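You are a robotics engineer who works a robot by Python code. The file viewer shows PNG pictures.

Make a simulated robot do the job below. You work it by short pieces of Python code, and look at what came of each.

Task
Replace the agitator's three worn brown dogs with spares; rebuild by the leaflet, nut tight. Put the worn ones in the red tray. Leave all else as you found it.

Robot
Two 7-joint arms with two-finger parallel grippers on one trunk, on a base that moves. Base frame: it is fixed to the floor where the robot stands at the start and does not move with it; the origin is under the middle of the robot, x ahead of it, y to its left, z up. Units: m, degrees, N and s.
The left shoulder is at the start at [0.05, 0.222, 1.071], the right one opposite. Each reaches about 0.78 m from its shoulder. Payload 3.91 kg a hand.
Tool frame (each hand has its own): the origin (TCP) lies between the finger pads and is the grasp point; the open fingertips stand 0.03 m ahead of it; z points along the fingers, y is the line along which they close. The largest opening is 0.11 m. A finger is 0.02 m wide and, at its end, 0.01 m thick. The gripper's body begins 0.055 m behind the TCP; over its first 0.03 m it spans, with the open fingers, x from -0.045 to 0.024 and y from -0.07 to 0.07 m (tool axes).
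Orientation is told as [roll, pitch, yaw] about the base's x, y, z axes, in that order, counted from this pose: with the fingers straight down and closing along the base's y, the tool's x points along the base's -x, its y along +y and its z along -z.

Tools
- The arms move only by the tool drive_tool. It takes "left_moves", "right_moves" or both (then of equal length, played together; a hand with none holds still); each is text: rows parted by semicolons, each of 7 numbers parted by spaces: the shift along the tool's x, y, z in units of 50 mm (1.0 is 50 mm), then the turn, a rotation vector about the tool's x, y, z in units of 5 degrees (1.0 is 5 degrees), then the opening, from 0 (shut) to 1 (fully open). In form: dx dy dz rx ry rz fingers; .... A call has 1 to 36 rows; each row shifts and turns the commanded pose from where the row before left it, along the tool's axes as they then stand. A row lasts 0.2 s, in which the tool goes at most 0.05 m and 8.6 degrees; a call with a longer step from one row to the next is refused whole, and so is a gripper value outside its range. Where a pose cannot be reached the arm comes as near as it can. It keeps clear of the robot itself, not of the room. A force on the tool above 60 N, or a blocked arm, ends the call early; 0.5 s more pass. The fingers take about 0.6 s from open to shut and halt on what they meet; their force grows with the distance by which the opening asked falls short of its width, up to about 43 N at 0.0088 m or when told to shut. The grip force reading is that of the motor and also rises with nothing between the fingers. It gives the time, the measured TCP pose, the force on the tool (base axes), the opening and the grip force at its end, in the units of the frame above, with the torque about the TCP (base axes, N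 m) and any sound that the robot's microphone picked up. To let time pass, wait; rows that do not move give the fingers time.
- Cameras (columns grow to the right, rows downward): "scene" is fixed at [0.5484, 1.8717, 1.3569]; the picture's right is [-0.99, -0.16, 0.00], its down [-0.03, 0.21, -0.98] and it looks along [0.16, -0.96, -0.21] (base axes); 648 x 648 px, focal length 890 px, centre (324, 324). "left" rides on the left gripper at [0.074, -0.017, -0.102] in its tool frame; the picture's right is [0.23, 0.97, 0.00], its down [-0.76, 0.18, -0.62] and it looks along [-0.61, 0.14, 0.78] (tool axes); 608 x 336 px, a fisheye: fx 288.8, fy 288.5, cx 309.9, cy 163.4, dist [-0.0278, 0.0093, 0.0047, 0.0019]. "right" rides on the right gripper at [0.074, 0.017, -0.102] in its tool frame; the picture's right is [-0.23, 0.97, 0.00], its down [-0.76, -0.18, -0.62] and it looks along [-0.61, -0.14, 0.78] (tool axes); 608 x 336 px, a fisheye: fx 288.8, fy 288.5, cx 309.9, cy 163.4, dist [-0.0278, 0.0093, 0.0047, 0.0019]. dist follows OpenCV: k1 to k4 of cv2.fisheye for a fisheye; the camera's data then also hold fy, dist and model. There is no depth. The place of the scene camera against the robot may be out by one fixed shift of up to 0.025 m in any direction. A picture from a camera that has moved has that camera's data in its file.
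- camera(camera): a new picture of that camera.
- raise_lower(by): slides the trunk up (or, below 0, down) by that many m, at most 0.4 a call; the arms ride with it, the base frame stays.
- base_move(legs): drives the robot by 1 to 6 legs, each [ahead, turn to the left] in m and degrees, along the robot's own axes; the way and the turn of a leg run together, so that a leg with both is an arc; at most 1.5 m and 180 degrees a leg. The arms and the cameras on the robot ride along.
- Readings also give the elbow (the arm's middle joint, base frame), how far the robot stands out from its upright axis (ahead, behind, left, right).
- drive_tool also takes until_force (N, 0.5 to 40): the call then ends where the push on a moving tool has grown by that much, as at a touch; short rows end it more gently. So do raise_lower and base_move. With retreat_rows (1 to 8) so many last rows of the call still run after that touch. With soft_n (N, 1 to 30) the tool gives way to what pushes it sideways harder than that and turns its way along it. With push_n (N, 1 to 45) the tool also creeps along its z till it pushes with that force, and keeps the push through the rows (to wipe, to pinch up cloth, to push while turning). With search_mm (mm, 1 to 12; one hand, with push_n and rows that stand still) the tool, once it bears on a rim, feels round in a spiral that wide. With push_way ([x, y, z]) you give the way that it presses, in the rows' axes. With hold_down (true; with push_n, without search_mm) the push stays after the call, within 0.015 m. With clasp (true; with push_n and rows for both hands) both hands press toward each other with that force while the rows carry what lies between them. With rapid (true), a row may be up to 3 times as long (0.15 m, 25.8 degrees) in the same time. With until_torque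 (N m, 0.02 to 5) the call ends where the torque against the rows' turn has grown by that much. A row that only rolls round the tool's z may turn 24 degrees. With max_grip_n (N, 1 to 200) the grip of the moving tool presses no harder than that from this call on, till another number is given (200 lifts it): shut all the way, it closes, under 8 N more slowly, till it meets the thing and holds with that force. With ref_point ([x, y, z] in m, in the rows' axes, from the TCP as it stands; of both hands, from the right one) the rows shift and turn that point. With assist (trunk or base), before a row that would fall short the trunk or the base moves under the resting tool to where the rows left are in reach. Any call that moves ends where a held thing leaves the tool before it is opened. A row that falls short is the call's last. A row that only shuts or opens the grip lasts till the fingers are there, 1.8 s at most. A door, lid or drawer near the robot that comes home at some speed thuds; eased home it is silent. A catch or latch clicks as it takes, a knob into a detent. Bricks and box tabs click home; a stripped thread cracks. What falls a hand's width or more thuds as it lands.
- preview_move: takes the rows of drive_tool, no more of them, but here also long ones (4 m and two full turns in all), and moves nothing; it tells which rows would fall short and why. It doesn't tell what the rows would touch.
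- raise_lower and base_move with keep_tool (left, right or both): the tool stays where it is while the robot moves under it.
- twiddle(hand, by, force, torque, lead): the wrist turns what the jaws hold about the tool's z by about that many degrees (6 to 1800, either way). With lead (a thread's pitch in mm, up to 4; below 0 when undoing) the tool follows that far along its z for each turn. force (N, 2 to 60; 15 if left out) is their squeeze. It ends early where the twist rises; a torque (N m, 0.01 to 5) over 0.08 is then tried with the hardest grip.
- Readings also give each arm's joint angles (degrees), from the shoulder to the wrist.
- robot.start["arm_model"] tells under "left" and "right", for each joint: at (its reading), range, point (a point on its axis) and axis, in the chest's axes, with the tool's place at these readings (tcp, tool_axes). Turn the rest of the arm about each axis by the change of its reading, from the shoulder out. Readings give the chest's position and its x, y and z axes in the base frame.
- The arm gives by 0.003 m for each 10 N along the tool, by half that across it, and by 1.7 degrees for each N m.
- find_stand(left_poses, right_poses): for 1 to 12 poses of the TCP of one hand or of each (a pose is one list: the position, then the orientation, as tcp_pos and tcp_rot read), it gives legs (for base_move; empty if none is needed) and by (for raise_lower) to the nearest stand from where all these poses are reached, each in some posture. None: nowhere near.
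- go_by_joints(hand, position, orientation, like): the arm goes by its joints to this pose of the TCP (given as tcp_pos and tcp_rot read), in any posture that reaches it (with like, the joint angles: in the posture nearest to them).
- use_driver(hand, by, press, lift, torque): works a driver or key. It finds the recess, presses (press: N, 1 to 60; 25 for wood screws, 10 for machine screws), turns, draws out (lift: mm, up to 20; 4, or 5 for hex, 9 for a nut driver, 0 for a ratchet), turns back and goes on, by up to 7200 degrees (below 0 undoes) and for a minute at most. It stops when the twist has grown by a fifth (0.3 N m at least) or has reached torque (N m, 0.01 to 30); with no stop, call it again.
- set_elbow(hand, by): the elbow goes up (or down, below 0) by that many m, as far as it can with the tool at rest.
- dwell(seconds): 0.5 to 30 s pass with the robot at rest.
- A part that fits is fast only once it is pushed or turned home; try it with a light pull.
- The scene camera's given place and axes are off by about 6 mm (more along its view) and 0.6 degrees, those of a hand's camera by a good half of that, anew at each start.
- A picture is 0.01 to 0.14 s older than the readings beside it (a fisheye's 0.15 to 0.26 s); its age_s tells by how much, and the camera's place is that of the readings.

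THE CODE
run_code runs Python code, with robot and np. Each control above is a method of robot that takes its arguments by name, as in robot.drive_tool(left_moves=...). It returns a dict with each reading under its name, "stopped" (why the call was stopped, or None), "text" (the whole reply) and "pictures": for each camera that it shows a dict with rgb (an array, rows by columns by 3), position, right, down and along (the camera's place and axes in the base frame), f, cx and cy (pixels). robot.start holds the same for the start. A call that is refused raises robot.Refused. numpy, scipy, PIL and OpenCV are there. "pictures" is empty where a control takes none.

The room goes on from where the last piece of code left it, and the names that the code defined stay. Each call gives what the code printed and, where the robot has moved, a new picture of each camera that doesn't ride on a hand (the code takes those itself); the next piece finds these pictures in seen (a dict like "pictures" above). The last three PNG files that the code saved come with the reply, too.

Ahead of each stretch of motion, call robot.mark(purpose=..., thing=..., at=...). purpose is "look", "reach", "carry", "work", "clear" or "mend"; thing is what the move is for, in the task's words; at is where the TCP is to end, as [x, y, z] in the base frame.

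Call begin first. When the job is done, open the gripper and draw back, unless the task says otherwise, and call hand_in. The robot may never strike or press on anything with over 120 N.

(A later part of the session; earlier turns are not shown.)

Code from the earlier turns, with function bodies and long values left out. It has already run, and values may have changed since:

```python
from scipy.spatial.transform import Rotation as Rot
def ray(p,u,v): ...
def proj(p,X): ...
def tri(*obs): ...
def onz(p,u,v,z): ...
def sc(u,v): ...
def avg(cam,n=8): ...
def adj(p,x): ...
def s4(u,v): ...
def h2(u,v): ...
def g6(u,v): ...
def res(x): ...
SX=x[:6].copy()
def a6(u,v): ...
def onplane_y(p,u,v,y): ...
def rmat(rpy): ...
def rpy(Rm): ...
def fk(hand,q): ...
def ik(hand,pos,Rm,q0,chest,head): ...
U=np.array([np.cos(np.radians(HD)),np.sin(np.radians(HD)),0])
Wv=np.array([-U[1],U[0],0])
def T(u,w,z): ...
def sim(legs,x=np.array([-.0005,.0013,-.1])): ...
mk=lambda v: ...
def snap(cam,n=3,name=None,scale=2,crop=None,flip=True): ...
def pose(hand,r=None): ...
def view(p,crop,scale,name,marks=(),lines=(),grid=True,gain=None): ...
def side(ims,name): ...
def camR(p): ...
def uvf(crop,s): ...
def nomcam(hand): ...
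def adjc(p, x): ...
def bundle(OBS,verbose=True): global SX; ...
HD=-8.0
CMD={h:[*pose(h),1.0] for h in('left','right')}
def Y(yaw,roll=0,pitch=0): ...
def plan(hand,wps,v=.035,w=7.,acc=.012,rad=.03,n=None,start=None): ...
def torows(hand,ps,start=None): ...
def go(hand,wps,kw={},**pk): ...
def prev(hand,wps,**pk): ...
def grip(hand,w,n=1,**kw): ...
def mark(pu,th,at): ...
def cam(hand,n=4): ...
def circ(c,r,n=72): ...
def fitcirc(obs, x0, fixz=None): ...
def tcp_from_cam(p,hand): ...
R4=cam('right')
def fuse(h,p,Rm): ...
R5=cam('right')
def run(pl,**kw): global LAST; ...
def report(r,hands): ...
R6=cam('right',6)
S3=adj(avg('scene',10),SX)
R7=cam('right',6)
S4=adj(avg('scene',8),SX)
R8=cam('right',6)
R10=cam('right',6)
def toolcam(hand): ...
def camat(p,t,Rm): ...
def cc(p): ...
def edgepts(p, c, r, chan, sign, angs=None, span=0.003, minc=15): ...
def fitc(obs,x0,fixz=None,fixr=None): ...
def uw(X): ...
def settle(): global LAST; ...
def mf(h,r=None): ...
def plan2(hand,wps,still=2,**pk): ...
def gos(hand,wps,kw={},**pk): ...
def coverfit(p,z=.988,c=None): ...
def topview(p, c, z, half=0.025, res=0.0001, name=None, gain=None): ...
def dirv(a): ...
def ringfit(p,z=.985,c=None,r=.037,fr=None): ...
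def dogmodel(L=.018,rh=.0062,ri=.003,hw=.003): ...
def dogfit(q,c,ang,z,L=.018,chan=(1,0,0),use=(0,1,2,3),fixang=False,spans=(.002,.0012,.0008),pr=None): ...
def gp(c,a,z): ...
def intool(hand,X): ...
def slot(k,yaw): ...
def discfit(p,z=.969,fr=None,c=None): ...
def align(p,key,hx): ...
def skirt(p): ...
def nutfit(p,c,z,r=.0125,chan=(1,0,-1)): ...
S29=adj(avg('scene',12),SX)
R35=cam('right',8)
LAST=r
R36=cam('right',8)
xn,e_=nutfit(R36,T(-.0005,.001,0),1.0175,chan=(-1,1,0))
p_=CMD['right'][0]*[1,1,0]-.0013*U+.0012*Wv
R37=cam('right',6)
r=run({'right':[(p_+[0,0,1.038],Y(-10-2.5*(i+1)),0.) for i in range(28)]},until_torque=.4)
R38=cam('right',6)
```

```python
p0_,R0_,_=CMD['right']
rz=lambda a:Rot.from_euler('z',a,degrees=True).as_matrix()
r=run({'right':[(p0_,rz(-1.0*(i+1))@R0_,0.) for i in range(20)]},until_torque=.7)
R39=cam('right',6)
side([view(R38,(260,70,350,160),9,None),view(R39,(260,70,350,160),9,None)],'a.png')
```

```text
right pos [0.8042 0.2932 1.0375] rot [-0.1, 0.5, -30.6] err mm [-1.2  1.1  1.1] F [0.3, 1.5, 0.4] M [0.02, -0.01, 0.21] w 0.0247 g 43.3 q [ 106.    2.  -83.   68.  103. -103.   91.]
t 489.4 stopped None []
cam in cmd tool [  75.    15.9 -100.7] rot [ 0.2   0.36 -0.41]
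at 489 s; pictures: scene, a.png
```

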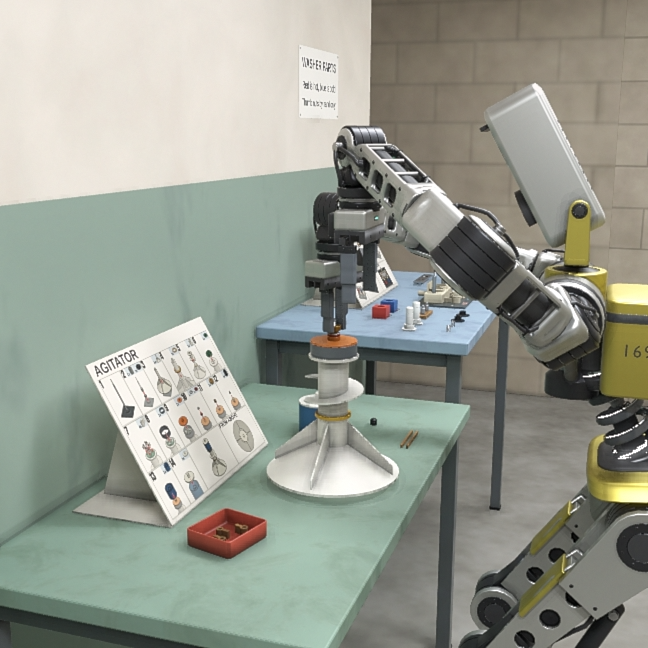

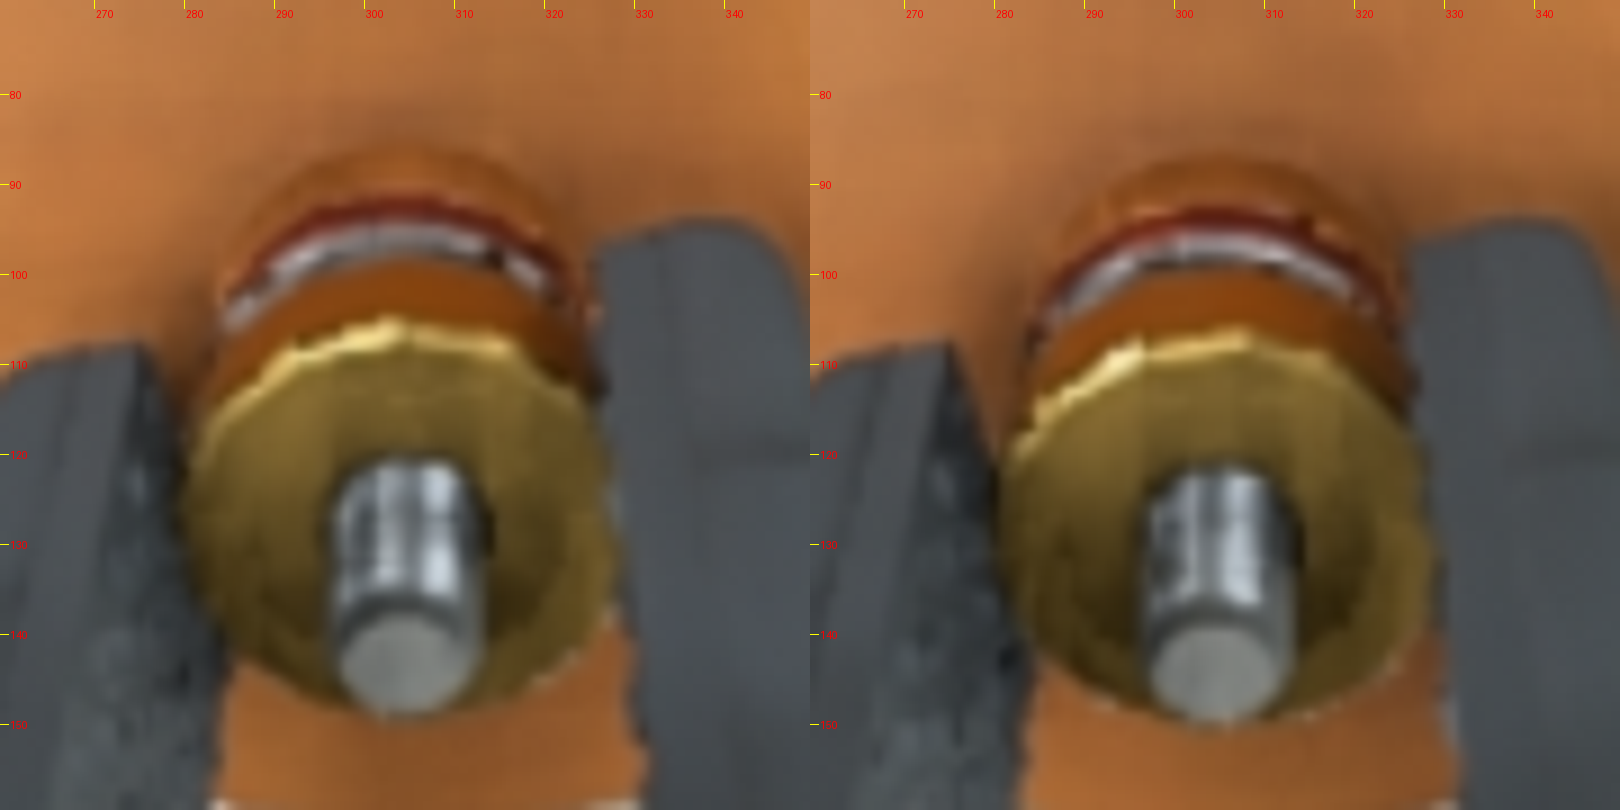

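```python
p_=CMD['right'][0]*[1,1,0]
mark('clear','nut',p_+[0,0,1.09])
grip('right',.036)
gos('right',[(p_+[0,0,1.072],Y(HD))],v=.02,w=8)
R40=cam('right',8);xa,xa2=coverfit(R40);q=cc(R40)
im1=view(q,(260,40,350,150),7,None,lines=[proj(q,circ([*xa2[:2],xa2[2]+.042],.004)),proj(q,circ([*xa2[:2],xa2[2]+.0295],.0125))])
CAPC=np.array([.7657,-.0347,0])
mark('reach','black cap',CAPC+[0,0,.752])
gos('right',[(p_+[0,0,1.10],),(T(0,-.28,1.05),),(CAPC+[0,0,.86],None,.032),(CAPC+[0,0,.782],)],v=.045,rad=.03)
R41=cam('right',8);q=cc(R41)
side([im1,view(q,(260,40,350,150),7,None,lines=[proj(q,circ(CAPC+[0,0,.718],.008)),proj(q,circ(CAPC+[0,0,.731],.008))])],'a.png')
```

```text
right pos [0.8055 0.2917 1.0371] rot [-0.1, 0.5, -31.0] err mm [ 0.1 -0.4  0.7] F [0.0, 0.4, 0.0] M [0.03, -0.02, 0.02] w 0.0356 g 0.1 q [ 106.    2.  -83.   67.  103. -103.   91.]
t 489.9 stopped None ['left_mean force: [0.19, 0.01, -0.19]', 'right_mean force: [0.03, 0.14, -0.51]']
right pos [0.8058 0.2926 1.0729] rot [-0.2, 0.0, -7.8] err mm [0.4 0.5 0.9] F [-0.4, -0.5, -1.3] M [-0.02, -0.02, 0.02] w 0.0356 g 0.1 q [ 111.    1.  -84.   63.  107. -104.   66.]
t 491.5 stopped None ['left_mean force: [0.27, 0.02, 0.26]', 'right_mean force: [0.1, 0.28, 0.03]']
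cam in cmd tool [  74.6   18.1 -101.6] rot [-0.02 -0.05 -0.23]
fixz [ -0.38  -1.51 988.  ] 0.04285733972860335 0.12 67
fixr [  0.35  -1.72 986.08] 0.12 67
right pos [ 0.7677 -0.0336  0.7834] rot [0.1, 0.2, -7.8] err mm [2.  1.1 1.4] F [0.1, 0.0, 0.5] M [0.02, 0.0, -0.01] w 0.0324 g 0.2 q [  84.   54. -100.   93.   86.  -75.   40.]
t 495.4 stopped None ['left_mean force: [-0.25, 0.1, -0.19]', 'right_mean force: [0.2, 0.02, -0.33]']
cam in cmd tool [  72.9   16.3 -103. ] rot [ 0.26  0.12 -0.05]
at 495 s; pictures: scene, a.png
```

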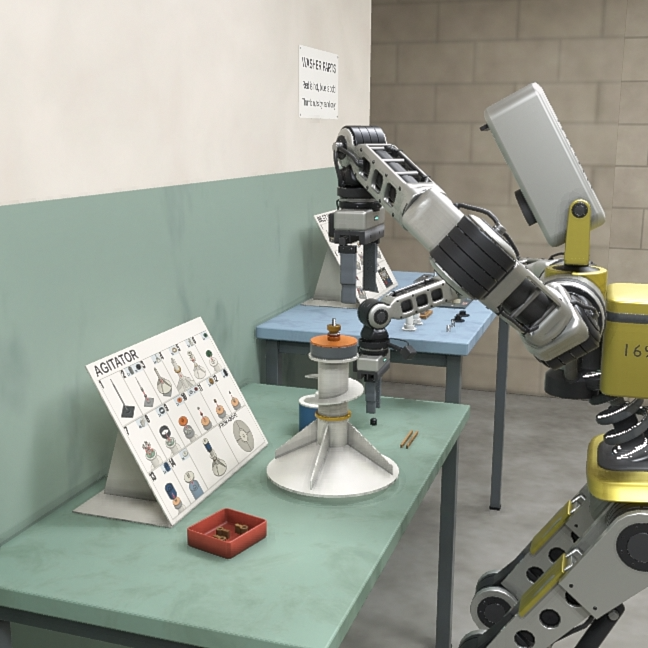

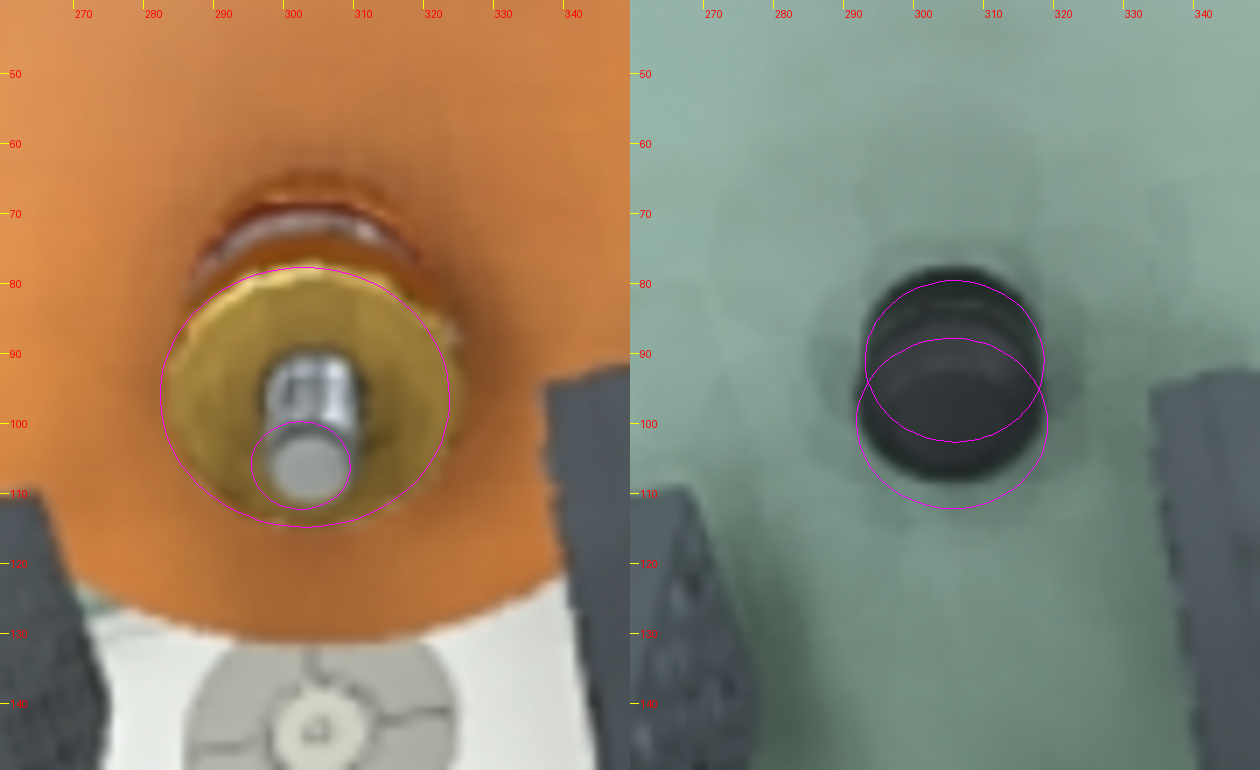

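```python
SH=xa2[:3]*[1,1,0]+.0008*Wv
cp=CAPC-.0008*U-.0003*Wv
gos('right',[(cp+[0,0,.7505],None,.026)],v=.015)
grip('right',0,max_grip_n=200)
R42=cam('right',8)
def capedge(p,zb):
    # near arc of the cap's foot, in the tool frame
    q=cc(p);t=p['cmd'][0];c=t-[0,0,zb];e_=edgepts(q,c,.008,[1,1,1],-1,minc=40,span=.004,angs=np.arange(125,236,5));x,m,k=fitc([(q,e_)],[*c,.008],fixz=c[2],fixr=.008)
    print('cap foot in tool',(p['cmd'][1].T@(x[:3]-t)*1000).round(2),m,k);return x[:3]-t,e_
o0,e0=capedge(R10,.033);o1,e1=capedge(R42,.0345)
side([view(R10,(275,85,335,155),11,None,marks=e0),view(R42,(275,85,335,155),11,None,marks=e1)],'a.png')
```

```text
right pos [ 0.7656 -0.0355  0.7519] rot [0.0, -0.4, -7.8] err mm [ 0.7 -0.6  1.4] F [-1.0, -0.9, 0.3] M [-0.01, 0.03, 0.01] w 0.0256 g 0.2 q [  80.   54. -101.   92.   83.  -71.   40.]
t 496.9 stopped None ['left_mean force: [-0.2, 0.3, 0.06]', 'right_mean force: [0.22, -0.06, 0.09]']
right pos [ 0.7655 -0.0356  0.7518] rot [0.0, -0.2, -7.9] err mm [ 0.6 -0.7  1.3] F [-0.6, -0.2, 0.5] M [-0.01, -0.01, 0.01] w 0.015 g 43.0 q [  80.   54. -101.   92.   83.  -71.   40.]
t 497.5 stopped None ['left_mean force: [-0.06, -0.01, -0.02]', 'right_mean force: [-0.1, -0.05, -0.1]']
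cam in cmd tool [  74.8   16.1 -101.3] rot [-0.27  0.14 -0.08]
cap foot in tool [-3.56 -0.53 33.  ] 0.04 19
cap foot in tool [-2.2  -0.75 34.5 ] 0.08 25
at 498 s; pictures: scene, a.png
```

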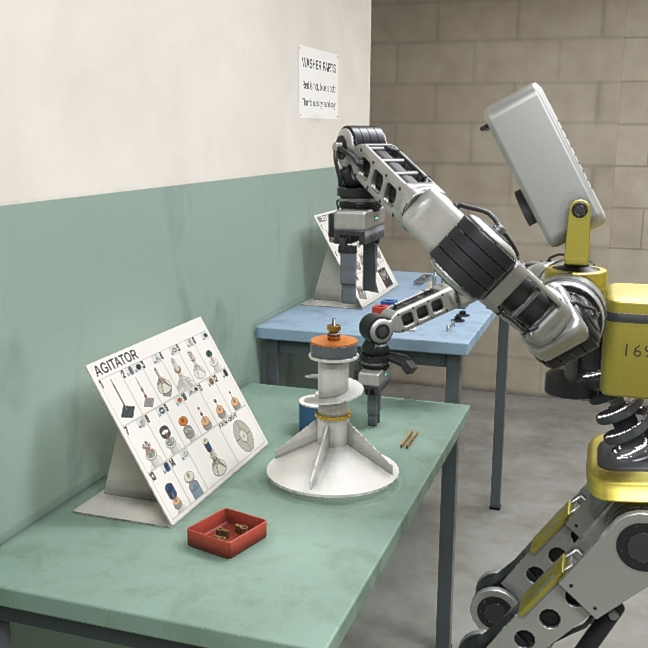

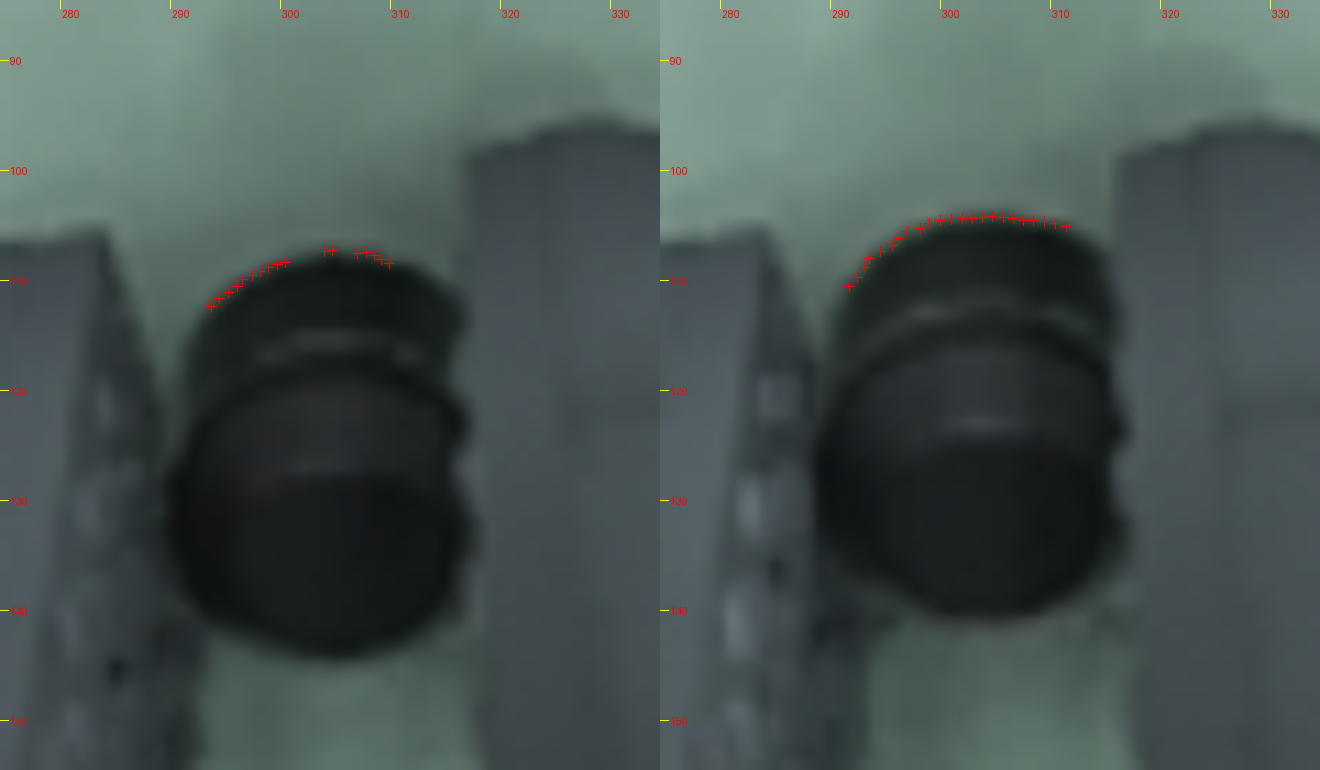

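```python
tgt=SH-.0004*U+.0004*Wv
mark('carry','black cap',tgt+[0,0,1.05])
gos('right',[(cp+[0,0,.86],),(T(0,-.25,1.08),),(tgt+[0,0,1.105],),(tgt+[0,0,1.068],)],v=.045,rad=.025)
R43=cam('right',8);xb,xb2=coverfit(R43);S30=adj(avg('scene',10),SX)
side([view(R8,(270,60,345,155),8,None),view(R43,(270,60,345,155),8,None),view(S30,(315,295,355,350),13,None)],'a.png')
```

```text
right pos [0.8066 0.2916 1.0696] rot [-0.1, -0.1, -7.8] err mm [ 1.7 -0.1  1.6] F [0.2, -0.4, -0.4] M [-0.03, -0.02, -0.02] w 0.015 g 43.0 q [ 115.    1.  -91.   64.  113. -100.   65.]
t 501.6 stopped None ['left_mean force: [-0.13, -0.14, 0.15]', 'right_mean force: [0.26, 0.06, -0.47]']
cam in cmd tool [  75.1   17.1 -101. ] rot [-0.07  0.   -0.12]
fixz [ -0.57  -1.37 988.  ] 0.042780502589811024 0.1 56
fixr [  0.29  -1.61 985.79] 0.1 56
at 502 s; pictures: scene, a.png
```

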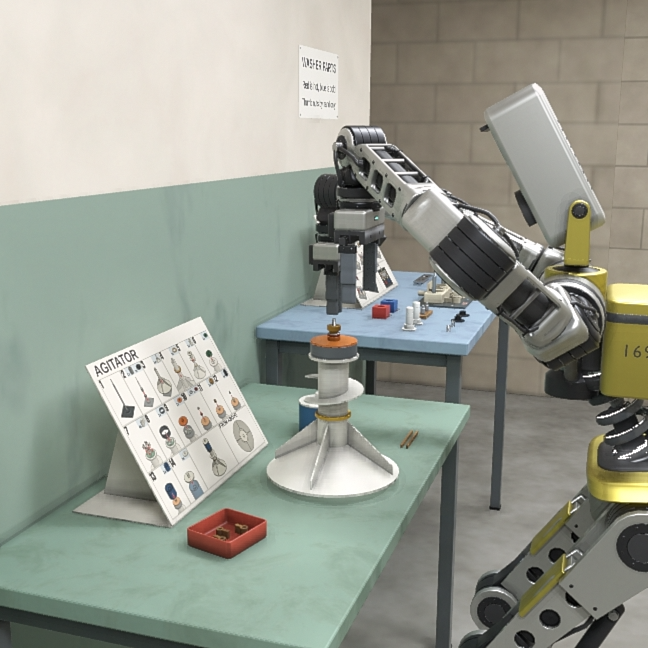

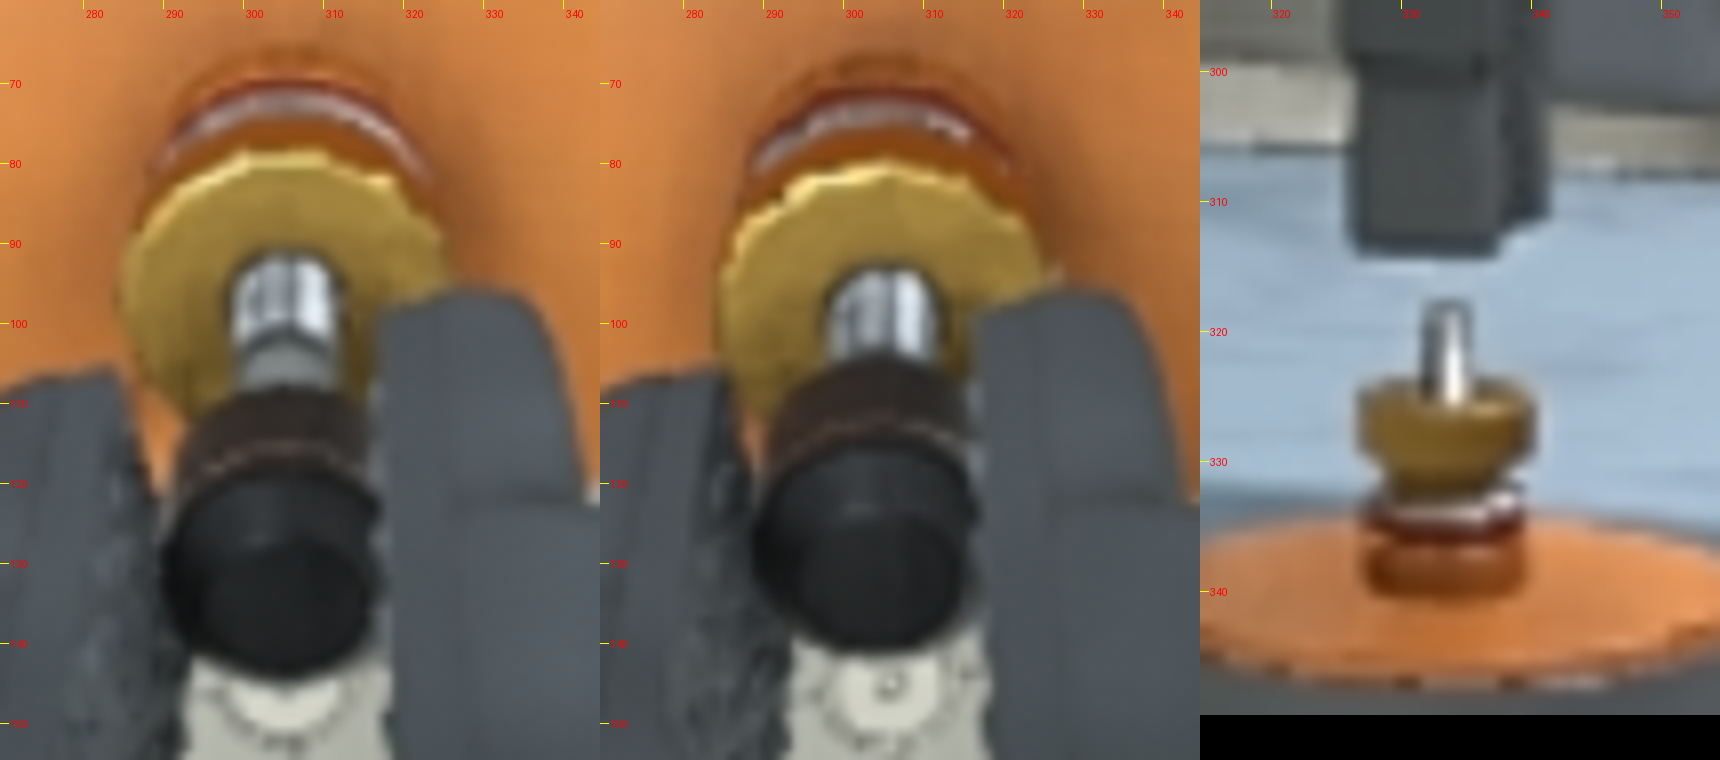

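```python
p_=CMD['right'][0]*[1,1,0]
mark('work','black cap',p_+[0,0,1.05])
r=go('right',[(p_+[0,0,1.044],)],v=.003,kw=dict(until_force=5))
R44=cam('right',8);xb,xb2=coverfit(R44);print('cover in tool',intool('right',xb2[:3]));S31=adj(avg('scene',10),SX)
side([view(R7,(270,70,345,155),8,None),view(R44,(270,70,345,155),8,None),view(S31,(315,295,355,350),13,None)],'a.png')
```

```text
right pos [0.8063 0.2919 1.0529] rot [-0.1, -0.2, -7.8] err mm [1.4 0.2 0. ] F [0.0, 0.0, 0.7] M [0.01, 0.0, -0.01] w 0.015 g 42.5 q [114.   2. -92.  66. 112. -99.  66.]
t 503.7 stopped stopped in row 8 (right hand): the force on the tool changed by as much as was asked; the commanded pose now lies on the row's line, as far along as the tool got []
cam in cmd tool [  73.7   16.6 -100.3] rot [-0.1  -0.02 -0.19]
fixz [ -0.29  -0.82 988.  ] 0.04338518477110375 0.09 58
fixr [ -0.43  -0.78 988.33] 0.09 58
cover in tool [ 0.38 -0.26 64.57]
at 504 s; pictures: scene, a.png
```

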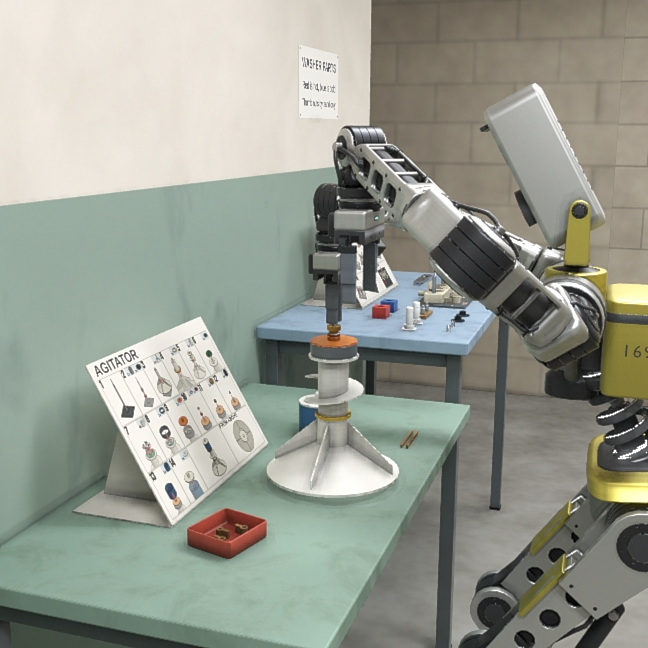

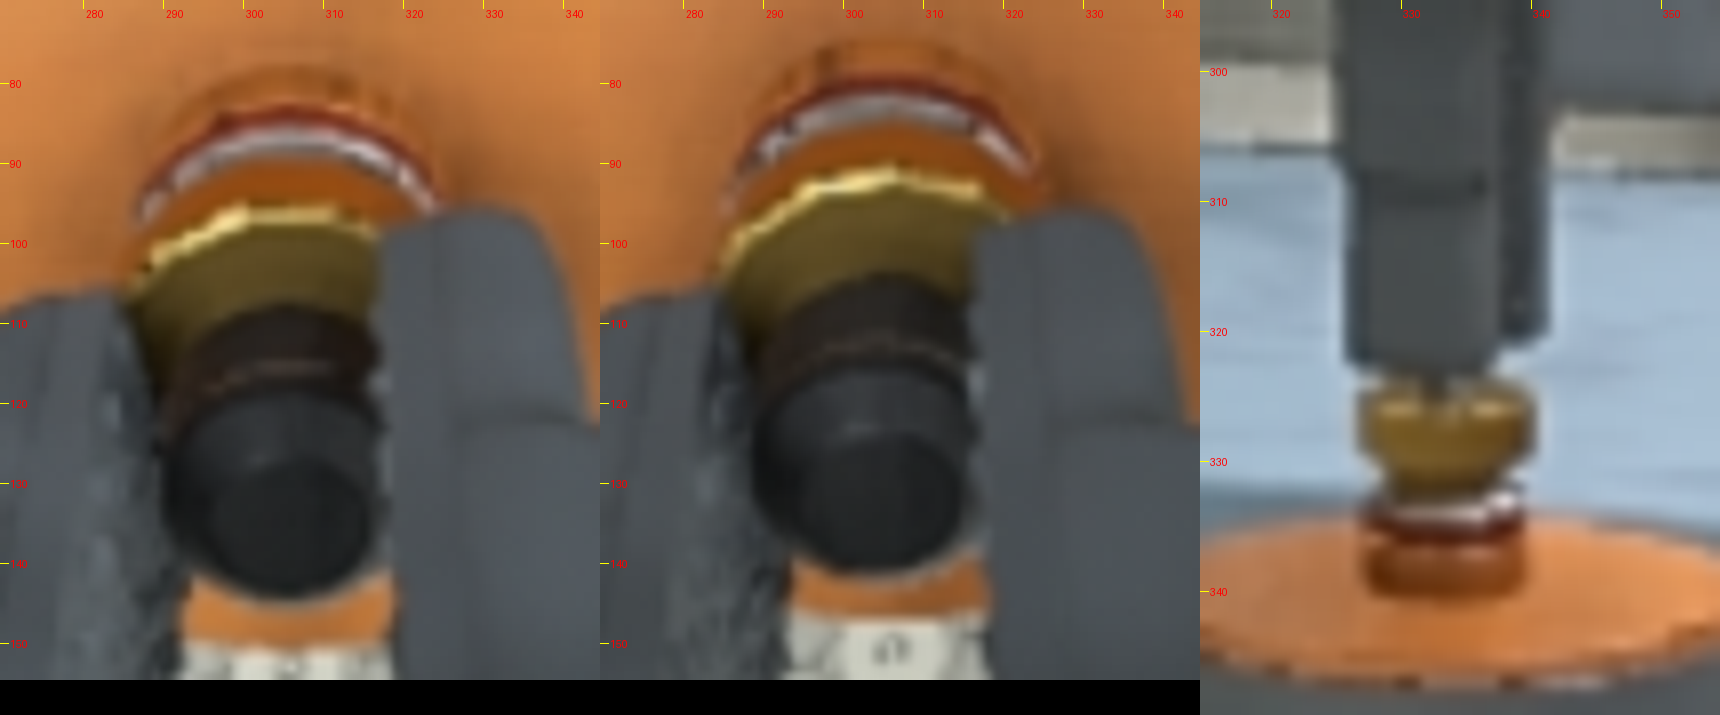

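```python
p0_,R0_,_=CMD['right']
r=run({'right':[(p0_,R0_,0.)]*8},push_n=22)
R45=cam('right',8);xb,xb2=coverfit(R45);print('cover in tool',intool('right',xb2[:3]));S32=adj(avg('scene',10),SX)
side([view(R7,(270,70,345,155),8,None),view(R45,(270,70,345,155),8,None),view(S32,(315,295,355,350),13,None)],'a.png')
```

```text
right pos [0.8059 0.2917 1.0509] rot [0.2, -0.7, -7.9] err mm [ 1. -0.  0.] F [4.5, -0.1, 22.2] M [-0.06, -0.04, 0.0] w 0.015 g 42.8 q [113.   2. -91.  67. 111. -98.  66.]
t 505.4 stopped None ['left_mean force: [0.08, 0.01, -0.08]', 'right_mean force: [3.3, -0.02, 18.18]', 'heard: snap']
cam in cmd tool [  75.1   15.7 -101.1] rot [-0.56  0.23  0.29]
fixz [ -1.17  -1.52 988.  ] 0.04311405762498697 0.11 59
fixr [ -0.87  -1.61 987.29] 0.11 59
cover in tool [ 0.83 -1.08 63.61]
at 505 s; pictures: scene, a.png
```

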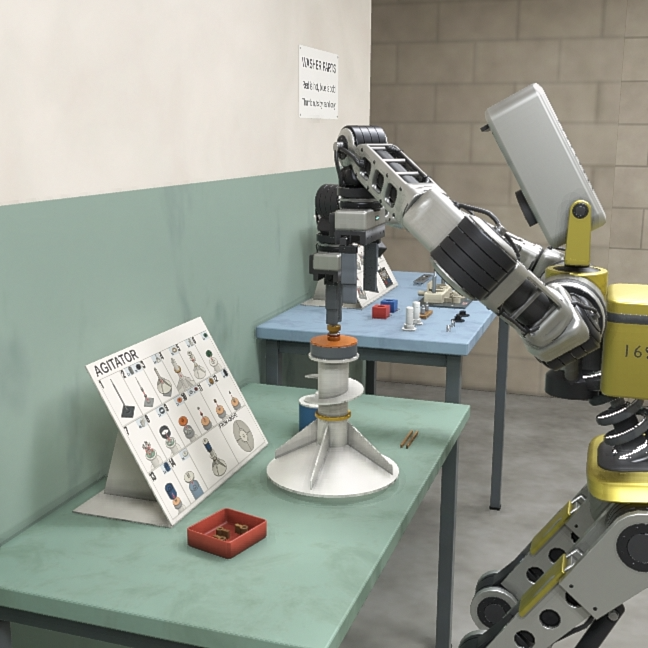

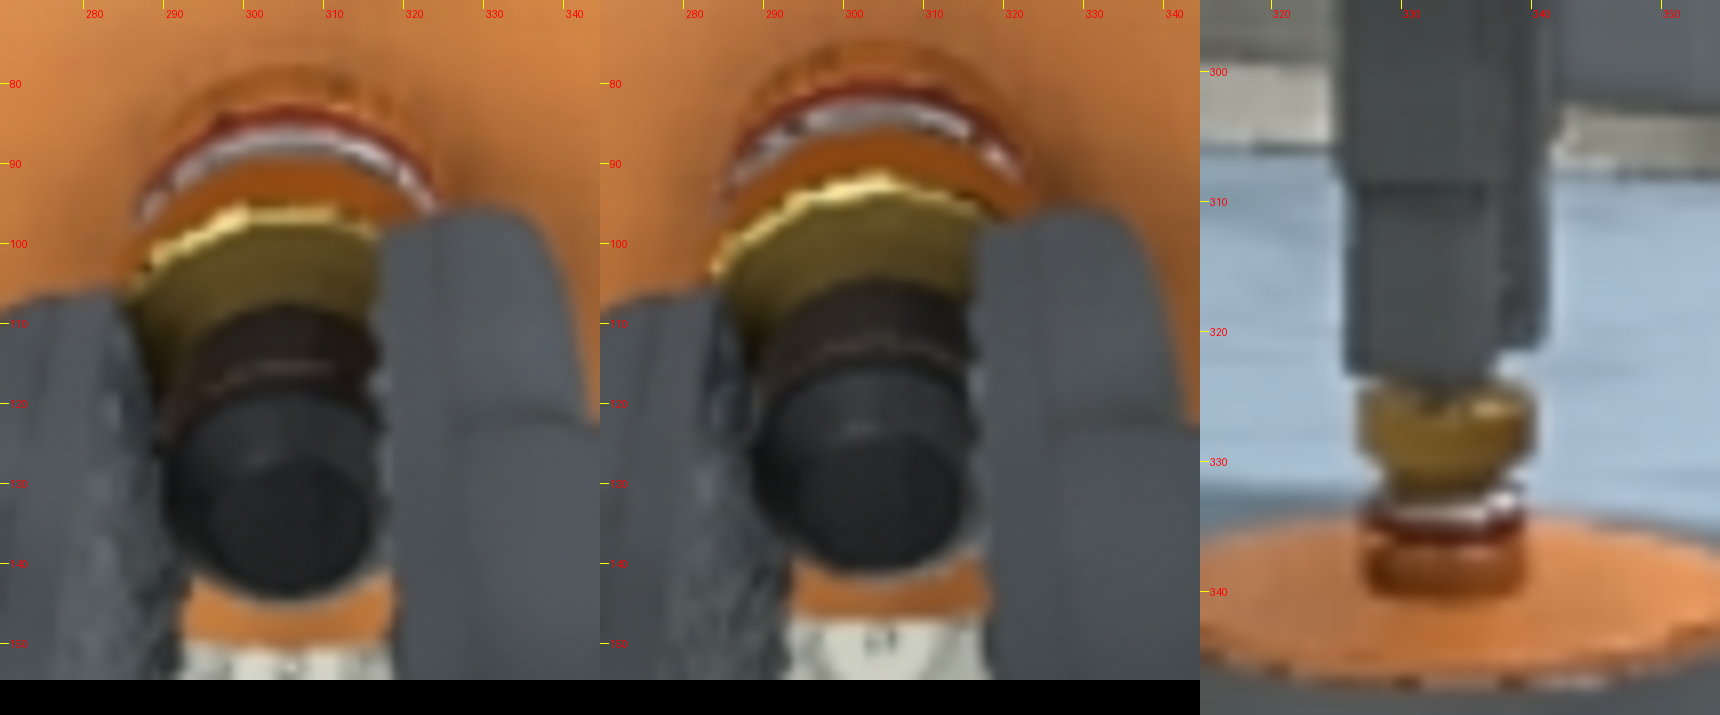

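```python
settle();report(LAST,['right'])
```

```text
right pos [0.8059 0.2917 1.0509] rot [0.2, -0.7, -7.9] err mm [ 1. -0.  0.] F [4.2, 0.1, 21.2] M [-0.02, -0.04, 0.0] w 0.015 g 43.3 q [113.   2. -91.  67. 111. -98.  66.]
t 505.9 stopped None ['left_mean force: [0.18, -0.16, 0.06]', 'right_mean force: [3.4, -0.38, 21.89]']
at 506 s; pictures: scene
```

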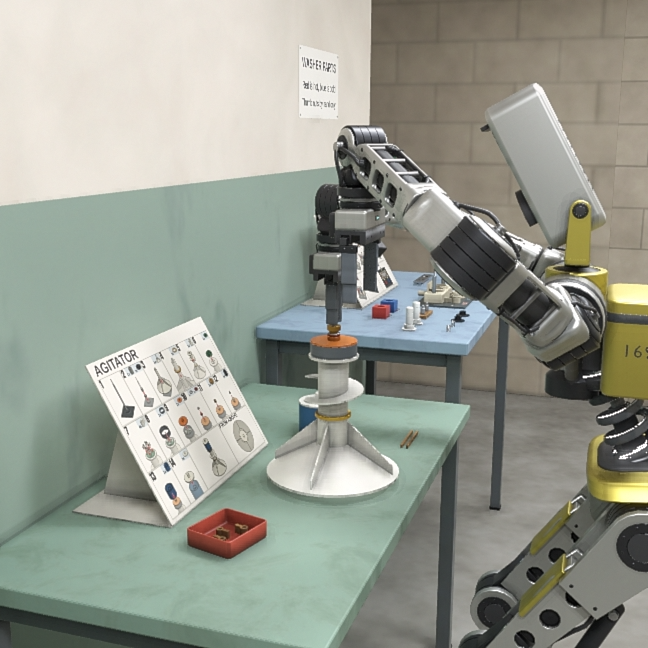

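```python
def up(d,still=2):
    p,Rm,g=CMD['right'];r=run({'right':[(p+[0,0,d],Rm,g)]*(1+still)});return r['right_mean force'][2]
def pulltest(target=-3.2,k=3300):
    f=up(.0015)
    for i in range(3):
        if f<target+.9:break
        f=up(min((f-target)/k,.008))
    return f
z0=pose('right')[0][2]
f=pulltest();print(f,pose('right')[0][2]-z0)
R46=cam('right',8);xb,xb2=coverfit(R46);print('cover in tool',intool('right',xb2[:3]))
```

```text
right pos [0.8058 0.2917 1.0509] rot [0.4, -0.7, -8.0] err mm [ 0.9 -0.  -1.5] F [3.8, 1.0, 17.1] M [-0.05, -0.08, 0.02] w 0.015 g 43.2 q [113.   2. -91.  67. 111. -98.  66.]
t 506.6 stopped None ['left_mean force: [-0.52, -0.01, -0.14]', 'right_mean force: [3.86, -0.26, 16.89]']
right pos [0.806  0.2917 1.0509] rot [0.0, -0.5, -8.0] err mm [ 1.1 -0.  -7.6] F [3.1, -0.2, 5.5] M [-0.01, -0.07, 0.0] w 0.015 g 43.0 q [113.   2. -91.  67. 111. -98.  66.]
t 507.3 stopped None ['left_mean force: [0.11, 0.03, 0.12]', 'right_mean force: [2.31, 0.11, 6.54]']
right pos [0.806  0.2918 1.0509] rot [0.1, -0.4, -7.9] err mm [  1.1   0.1 -10.5] F [2.0, 0.6, 0.7] M [0.01, -0.11, 0.0] w 0.015 g 42.7 q [113.   2. -91.  67. 111. -99.  66.]
t 508.0 stopped None ['left_mean force: [-0.04, -0.12, -0.4]', 'right_mean force: [2.48, 0.68, 0.41]']
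right pos [0.806  0.2918 1.0509] rot [0.1, -0.4, -7.9] err mm [  1.1   0.1 -11.6] F [2.8, 0.0, -1.4] M [0.04, -0.08, -0.01] w 0.015 g 43.3 q [113.   2. -91.  67. 111. -99.  66.]
t 508.7 stopped None ['left_mean force: [-0.33, 0.15, -0.03]', 'right_mean force: [2.99, 1.16, -1.74]']
-1.74 0.0
cam in cmd tool [ 74.2  17.3 -89.5] rot [-0.19  0.08  0.09]
fixz [  3.93  -2.52 988.  ] 0.04599042126272934 0.08 44
fixr [ -0.49  -1.31 998.37] 0.07 44
cover in tool [ 0.45 -0.79 64.17]
at 509 s; pictures: scene
```

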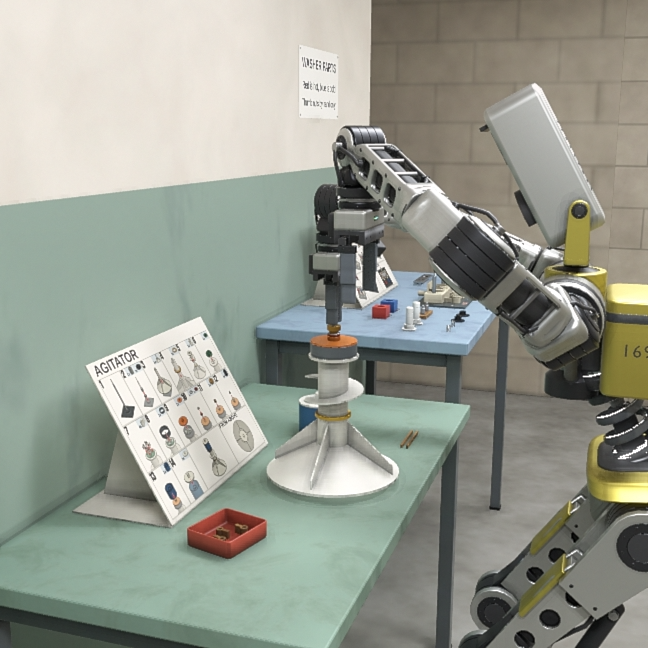

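```python
f=up(.001)
assert f<-2.5
CMD['right'][0][2]=pose('right')[0][2]-f/2000
p_=CMD['right'][0]*[1,1,0]
mark('clear','black cap',p_+[0,0,1.10])
grip('right',.03)
gos('right',[(p_+[0,0,1.078],)],v=.02)
R47=cam('right',8);xa,xa2=coverfit(R47);S33=adj(avg('scene',12),SX)
side([view(R6,(260,50,350,140),6,None),view(R47,(260,50,350,140),6,None),view(S3,(320,305,348,350),13,None),view(S33,(320,305,348,350),13,None)],'a.png')
CUPC=np.array([.8768,.0288,0])
mark('reach','blue cup with lid',CUPC+[0,0,.822])
gos('right',[(p_+[0,0,1.105],),(T(.06,-.23,1.06),),(CUPC+[0,0,.93],None,.042),(CUPC+[0,0,.86],)],v=.045,rad=.03)
R48=cam('right',8)
def lidfit(p,c,z,fr=None):
    q=cc(p);c=np.array([c[0],c[1],z]);e_=edgepts(q,c,.047,[1,0,0],1,minc=30,span=.006,angs=np.arange(0,360,4))
    x,m,k=fitc([(q,e_)],[*c,.047],**(dict(fixz=z) if fr is None else dict(fixr=fr)));print('lid',x,m,k,'tool',(p['cmd'][1].T@(x[:3]-p['cmd'][0])*1000).round(2));return x,e_
x4,_=lidfit(R4,R4['cmd'][0],R4['cmd'][0][2]-.033);x5,_=lidfit(R5,R5['cmd'][0],R5['cmd'][0][2]-.033)
xl,e_=lidfit(R48,CUPC,.789,fr=x5[3])
view(R48,(215,0,395,170),5.5,'b.png',marks=e_)
```

```text
right pos [0.8061 0.2918 1.0509] rot [0.1, -0.3, -7.9] err mm [  1.2   0.1 -12.6] F [2.5, -0.1, -3.5] M [0.03, -0.06, 0.01] w 0.015 g 43.2 q [113.   2. -91.  66. 111. -99.  66.]
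t 509.4 stopped None ['left_mean force: [-0.06, 0.32, -0.09]', 'right_mean force: [2.13, 0.64, -3.63]']
right pos [0.8061 0.2918 1.0509] rot [0.1, -0.3, -7.9] err mm [ 1.2  0.1 -1.8] F [-0.8, 0.2, -0.1] M [-0.03, 0.01, -0.01] w 0.0298 g 0.0 q [113.   2. -91.  66. 111. -99.  66.]
t 510.4 stopped None ['left_mean force: [0.24, 0.07, -0.09]', 'right_mean force: [0.38, 0.36, -0.15]']
right pos [0.8051 0.2916 1.0785] rot [0.1, -0.3, -7.9] err mm [ 0.2 -0.1  0.5] F [0.4, 0.1, -0.6] M [0.0, 0.0, 0.01] w 0.0298 g 0.0 q [ 115.    1.  -89.   63.  112. -102.   65.]
t 511.5 stopped None ['left_mean force: [0.32, -0.03, 0.31]', 'right_mean force: [-0.48, 0.04, 0.17]']
cam in cmd tool [  74.4   15.8 -100.7] rot [-0.21  0.05 -0.04]
fixz [  0.19  -1.12 988.  ] 0.04317220357118323 0.1 68
fixr [  0.4   -1.18 987.43] 0.1 68
right pos [0.878  0.0275 0.861 ] rot [-0.3, -0.1, -7.8] err mm [ 1.2 -1.3  1. ] F [0.3, -0.9, -1.0] M [-0.03, 0.03, 0.0] w 0.0418 g 0.0 q [ 93.  31. -99.  66.  95. -84.  35.]
t 514.9 stopped None ['left_mean force: [-0.32, 0.23, 0.22]', 'right_mean force: [0.24, 0.02, 0.02]']
cam in cmd tool [  73.5   17.  -101.2] rot [-0.25 -0.04 -0.29]
lid [0.8043 0.2924 1.05   0.0474] 0.13 51 tool [-0.96 -0.42 33.  ]
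lid [0.8758 0.0286 0.802  0.0475] 0.17 72 tool [-1.09 -0.48 33.  ]
lid [0.8757 0.0296 0.7865 0.0475] 0.09 79 tool [ 1.21  0.62 73.53]
at 515 s; pictures: scene, a.png, b.png
```

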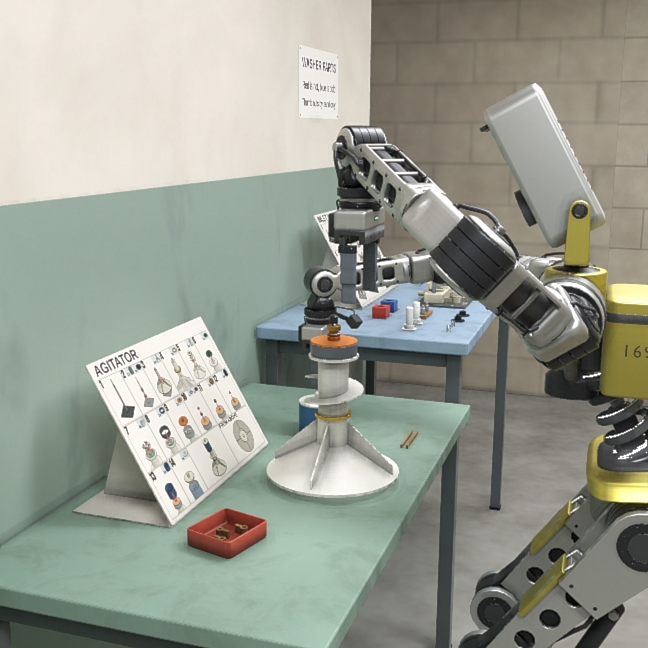

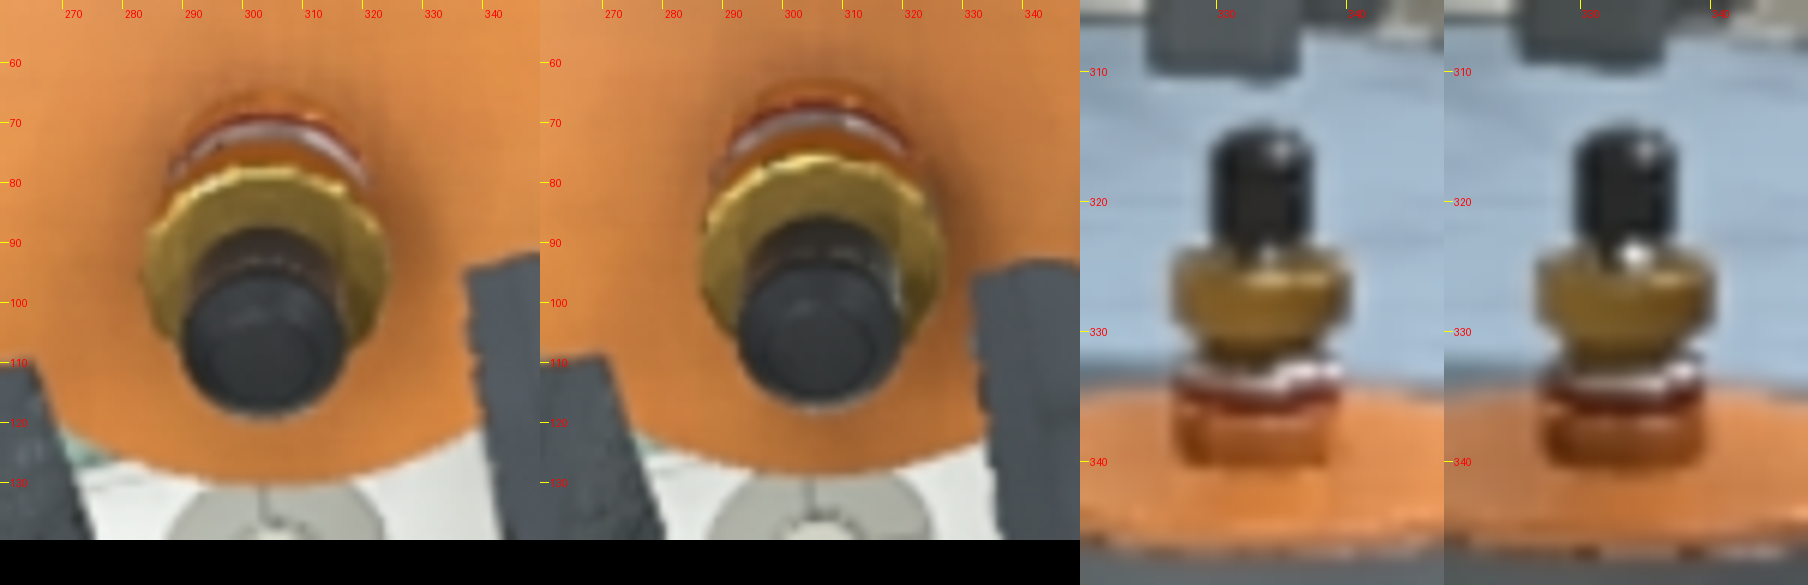

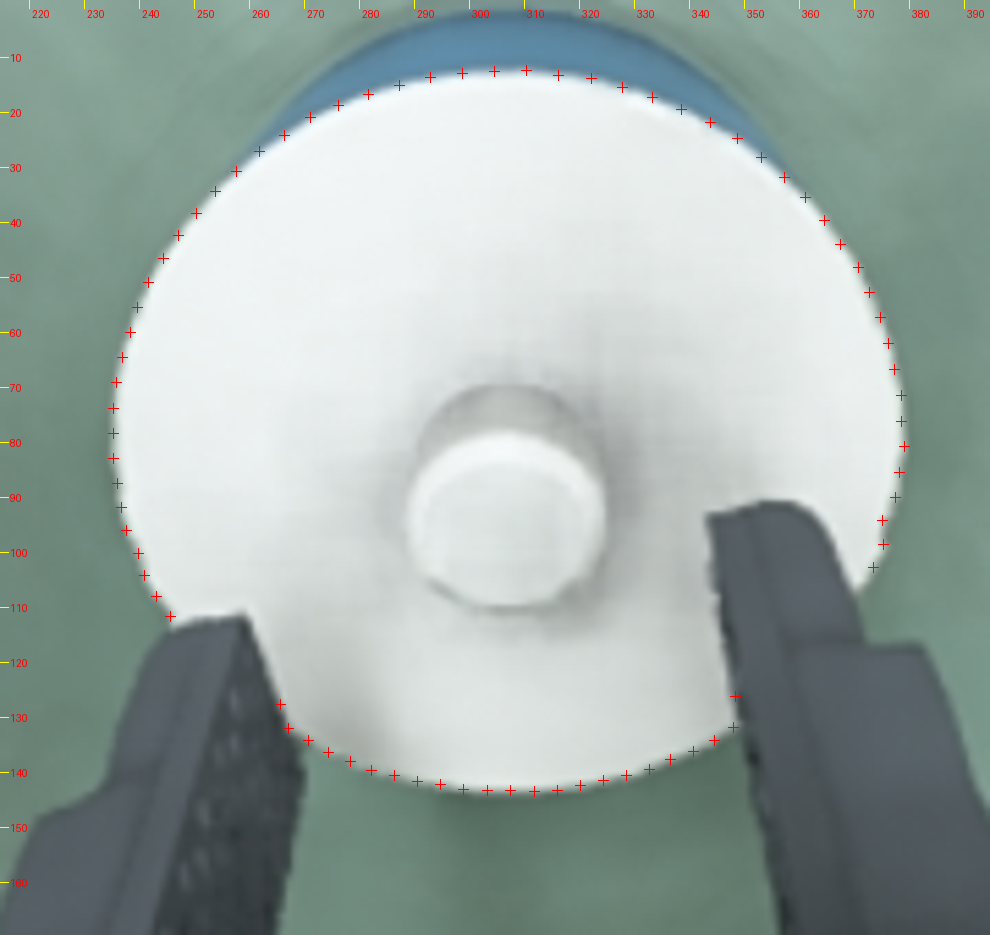

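```python
lp=xl[:3]*[1,1,0]
gos('right',[(lp+[0,0,.8195],None,.036)],v=.018)
grip('right',0,max_grip_n=200)
R49=cam('right',8);xl2,e_=lidfit(R49,lp,.7865,fr=x5[3])
AXC=xa2[:3]*[1,1,0]+.0003*Wv-.0001*U
tgt=AXC-(xl2[:3]-CMD['right'][0])*[1,1,0]
wps=[(lp+[0,0,.95],),(T(.06,-.22,1.165),),(tgt+[0,0,1.17],),(tgt+[0,0,1.10],)]
ps=plan2('right',wps,v=.04,rad=.015);t_=robot.preview_move(right_moves=torows('right',ps))['text'];print(t_)
assert 'every row' in t_
mark('carry','blue cup with lid',tgt+[0,0,1.084])
run({'right':ps})
R50=cam('right',8);L28=cam('left',10);S34=adj(avg('scene',12),SX);lidfit(R50,tgt,1.067,fr=x5[3])
side([view(R4,(235,0,375,70),6,None),view(R50,(235,0,375,70),6,None)],'b.png')
side([view(L28,(30,60,150,180),7,None),view(S34,(295,285,375,370),10,None)],'a.png')
```

```text
right pos [0.8766 0.0301 0.8201] rot [-0.2, -0.1, -7.8] err mm [0.9 0.5 0.6] F [0.5, -0.5, 0.3] M [-0.02, 0.0, 0.0] w 0.0361 g 0.0 q [  88.   30. -100.   65.   93.  -80.   35.]
t 516.2 stopped None ['left_mean force: [0.31, 0.07, 0.52]', 'right_mean force: [0.59, 0.27, 0.07]']
right pos [0.8766 0.03   0.8201] rot [-0.2, -0.1, -7.8] err mm [0.9 0.4 0.6] F [-0.3, 0.7, 0.1] M [0.03, 0.0, -0.05] w 0.0206 g 43.2 q [  88.   30. -100.   65.   93.  -80.   35.]
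t 516.8 stopped None ['left_mean force: [-0.35, -0.31, -0.09]', 'right_mean force: [0.25, 0.12, 0.34]']
cam in cmd tool [  73.9   17.5 -101.3] rot [-0.17 -0.09 -0.13]
lid [0.8759 0.0295 0.7873 0.0475] 0.1 72 tool [-0.27 -0.04 32.2 ]
every row is in reach
right pos [0.8052 0.2927 1.0997] rot [-0.3, 0.0, -7.8] err mm [ 0.3  1.3 -0.3] F [0.1, 0.3, -0.9] M [0.0, 0.01, -0.03] w 0.0206 g 42.7 q [ 124.   -1. -100.   59.  124.  -99.   60.]
t 521.3 stopped None ['left_mean force: [0.31, -0.03, 0.67]', 'right_mean force: [-0.41, 0.08, -1.38]']
cam in cmd tool [  75.    18.1 -100.9] rot [-0.13 -0.09 -0.23]
cam in cmd tool [  72.2  -17.1 -104. ] rot [0.31 0.04 0.2 ]
lid [0.8052 0.2913 1.0679 0.0475] 0.13 50 tool [-0.28 -0.07 32.07]
at 521 s; pictures: scene, b.png, a.png
```

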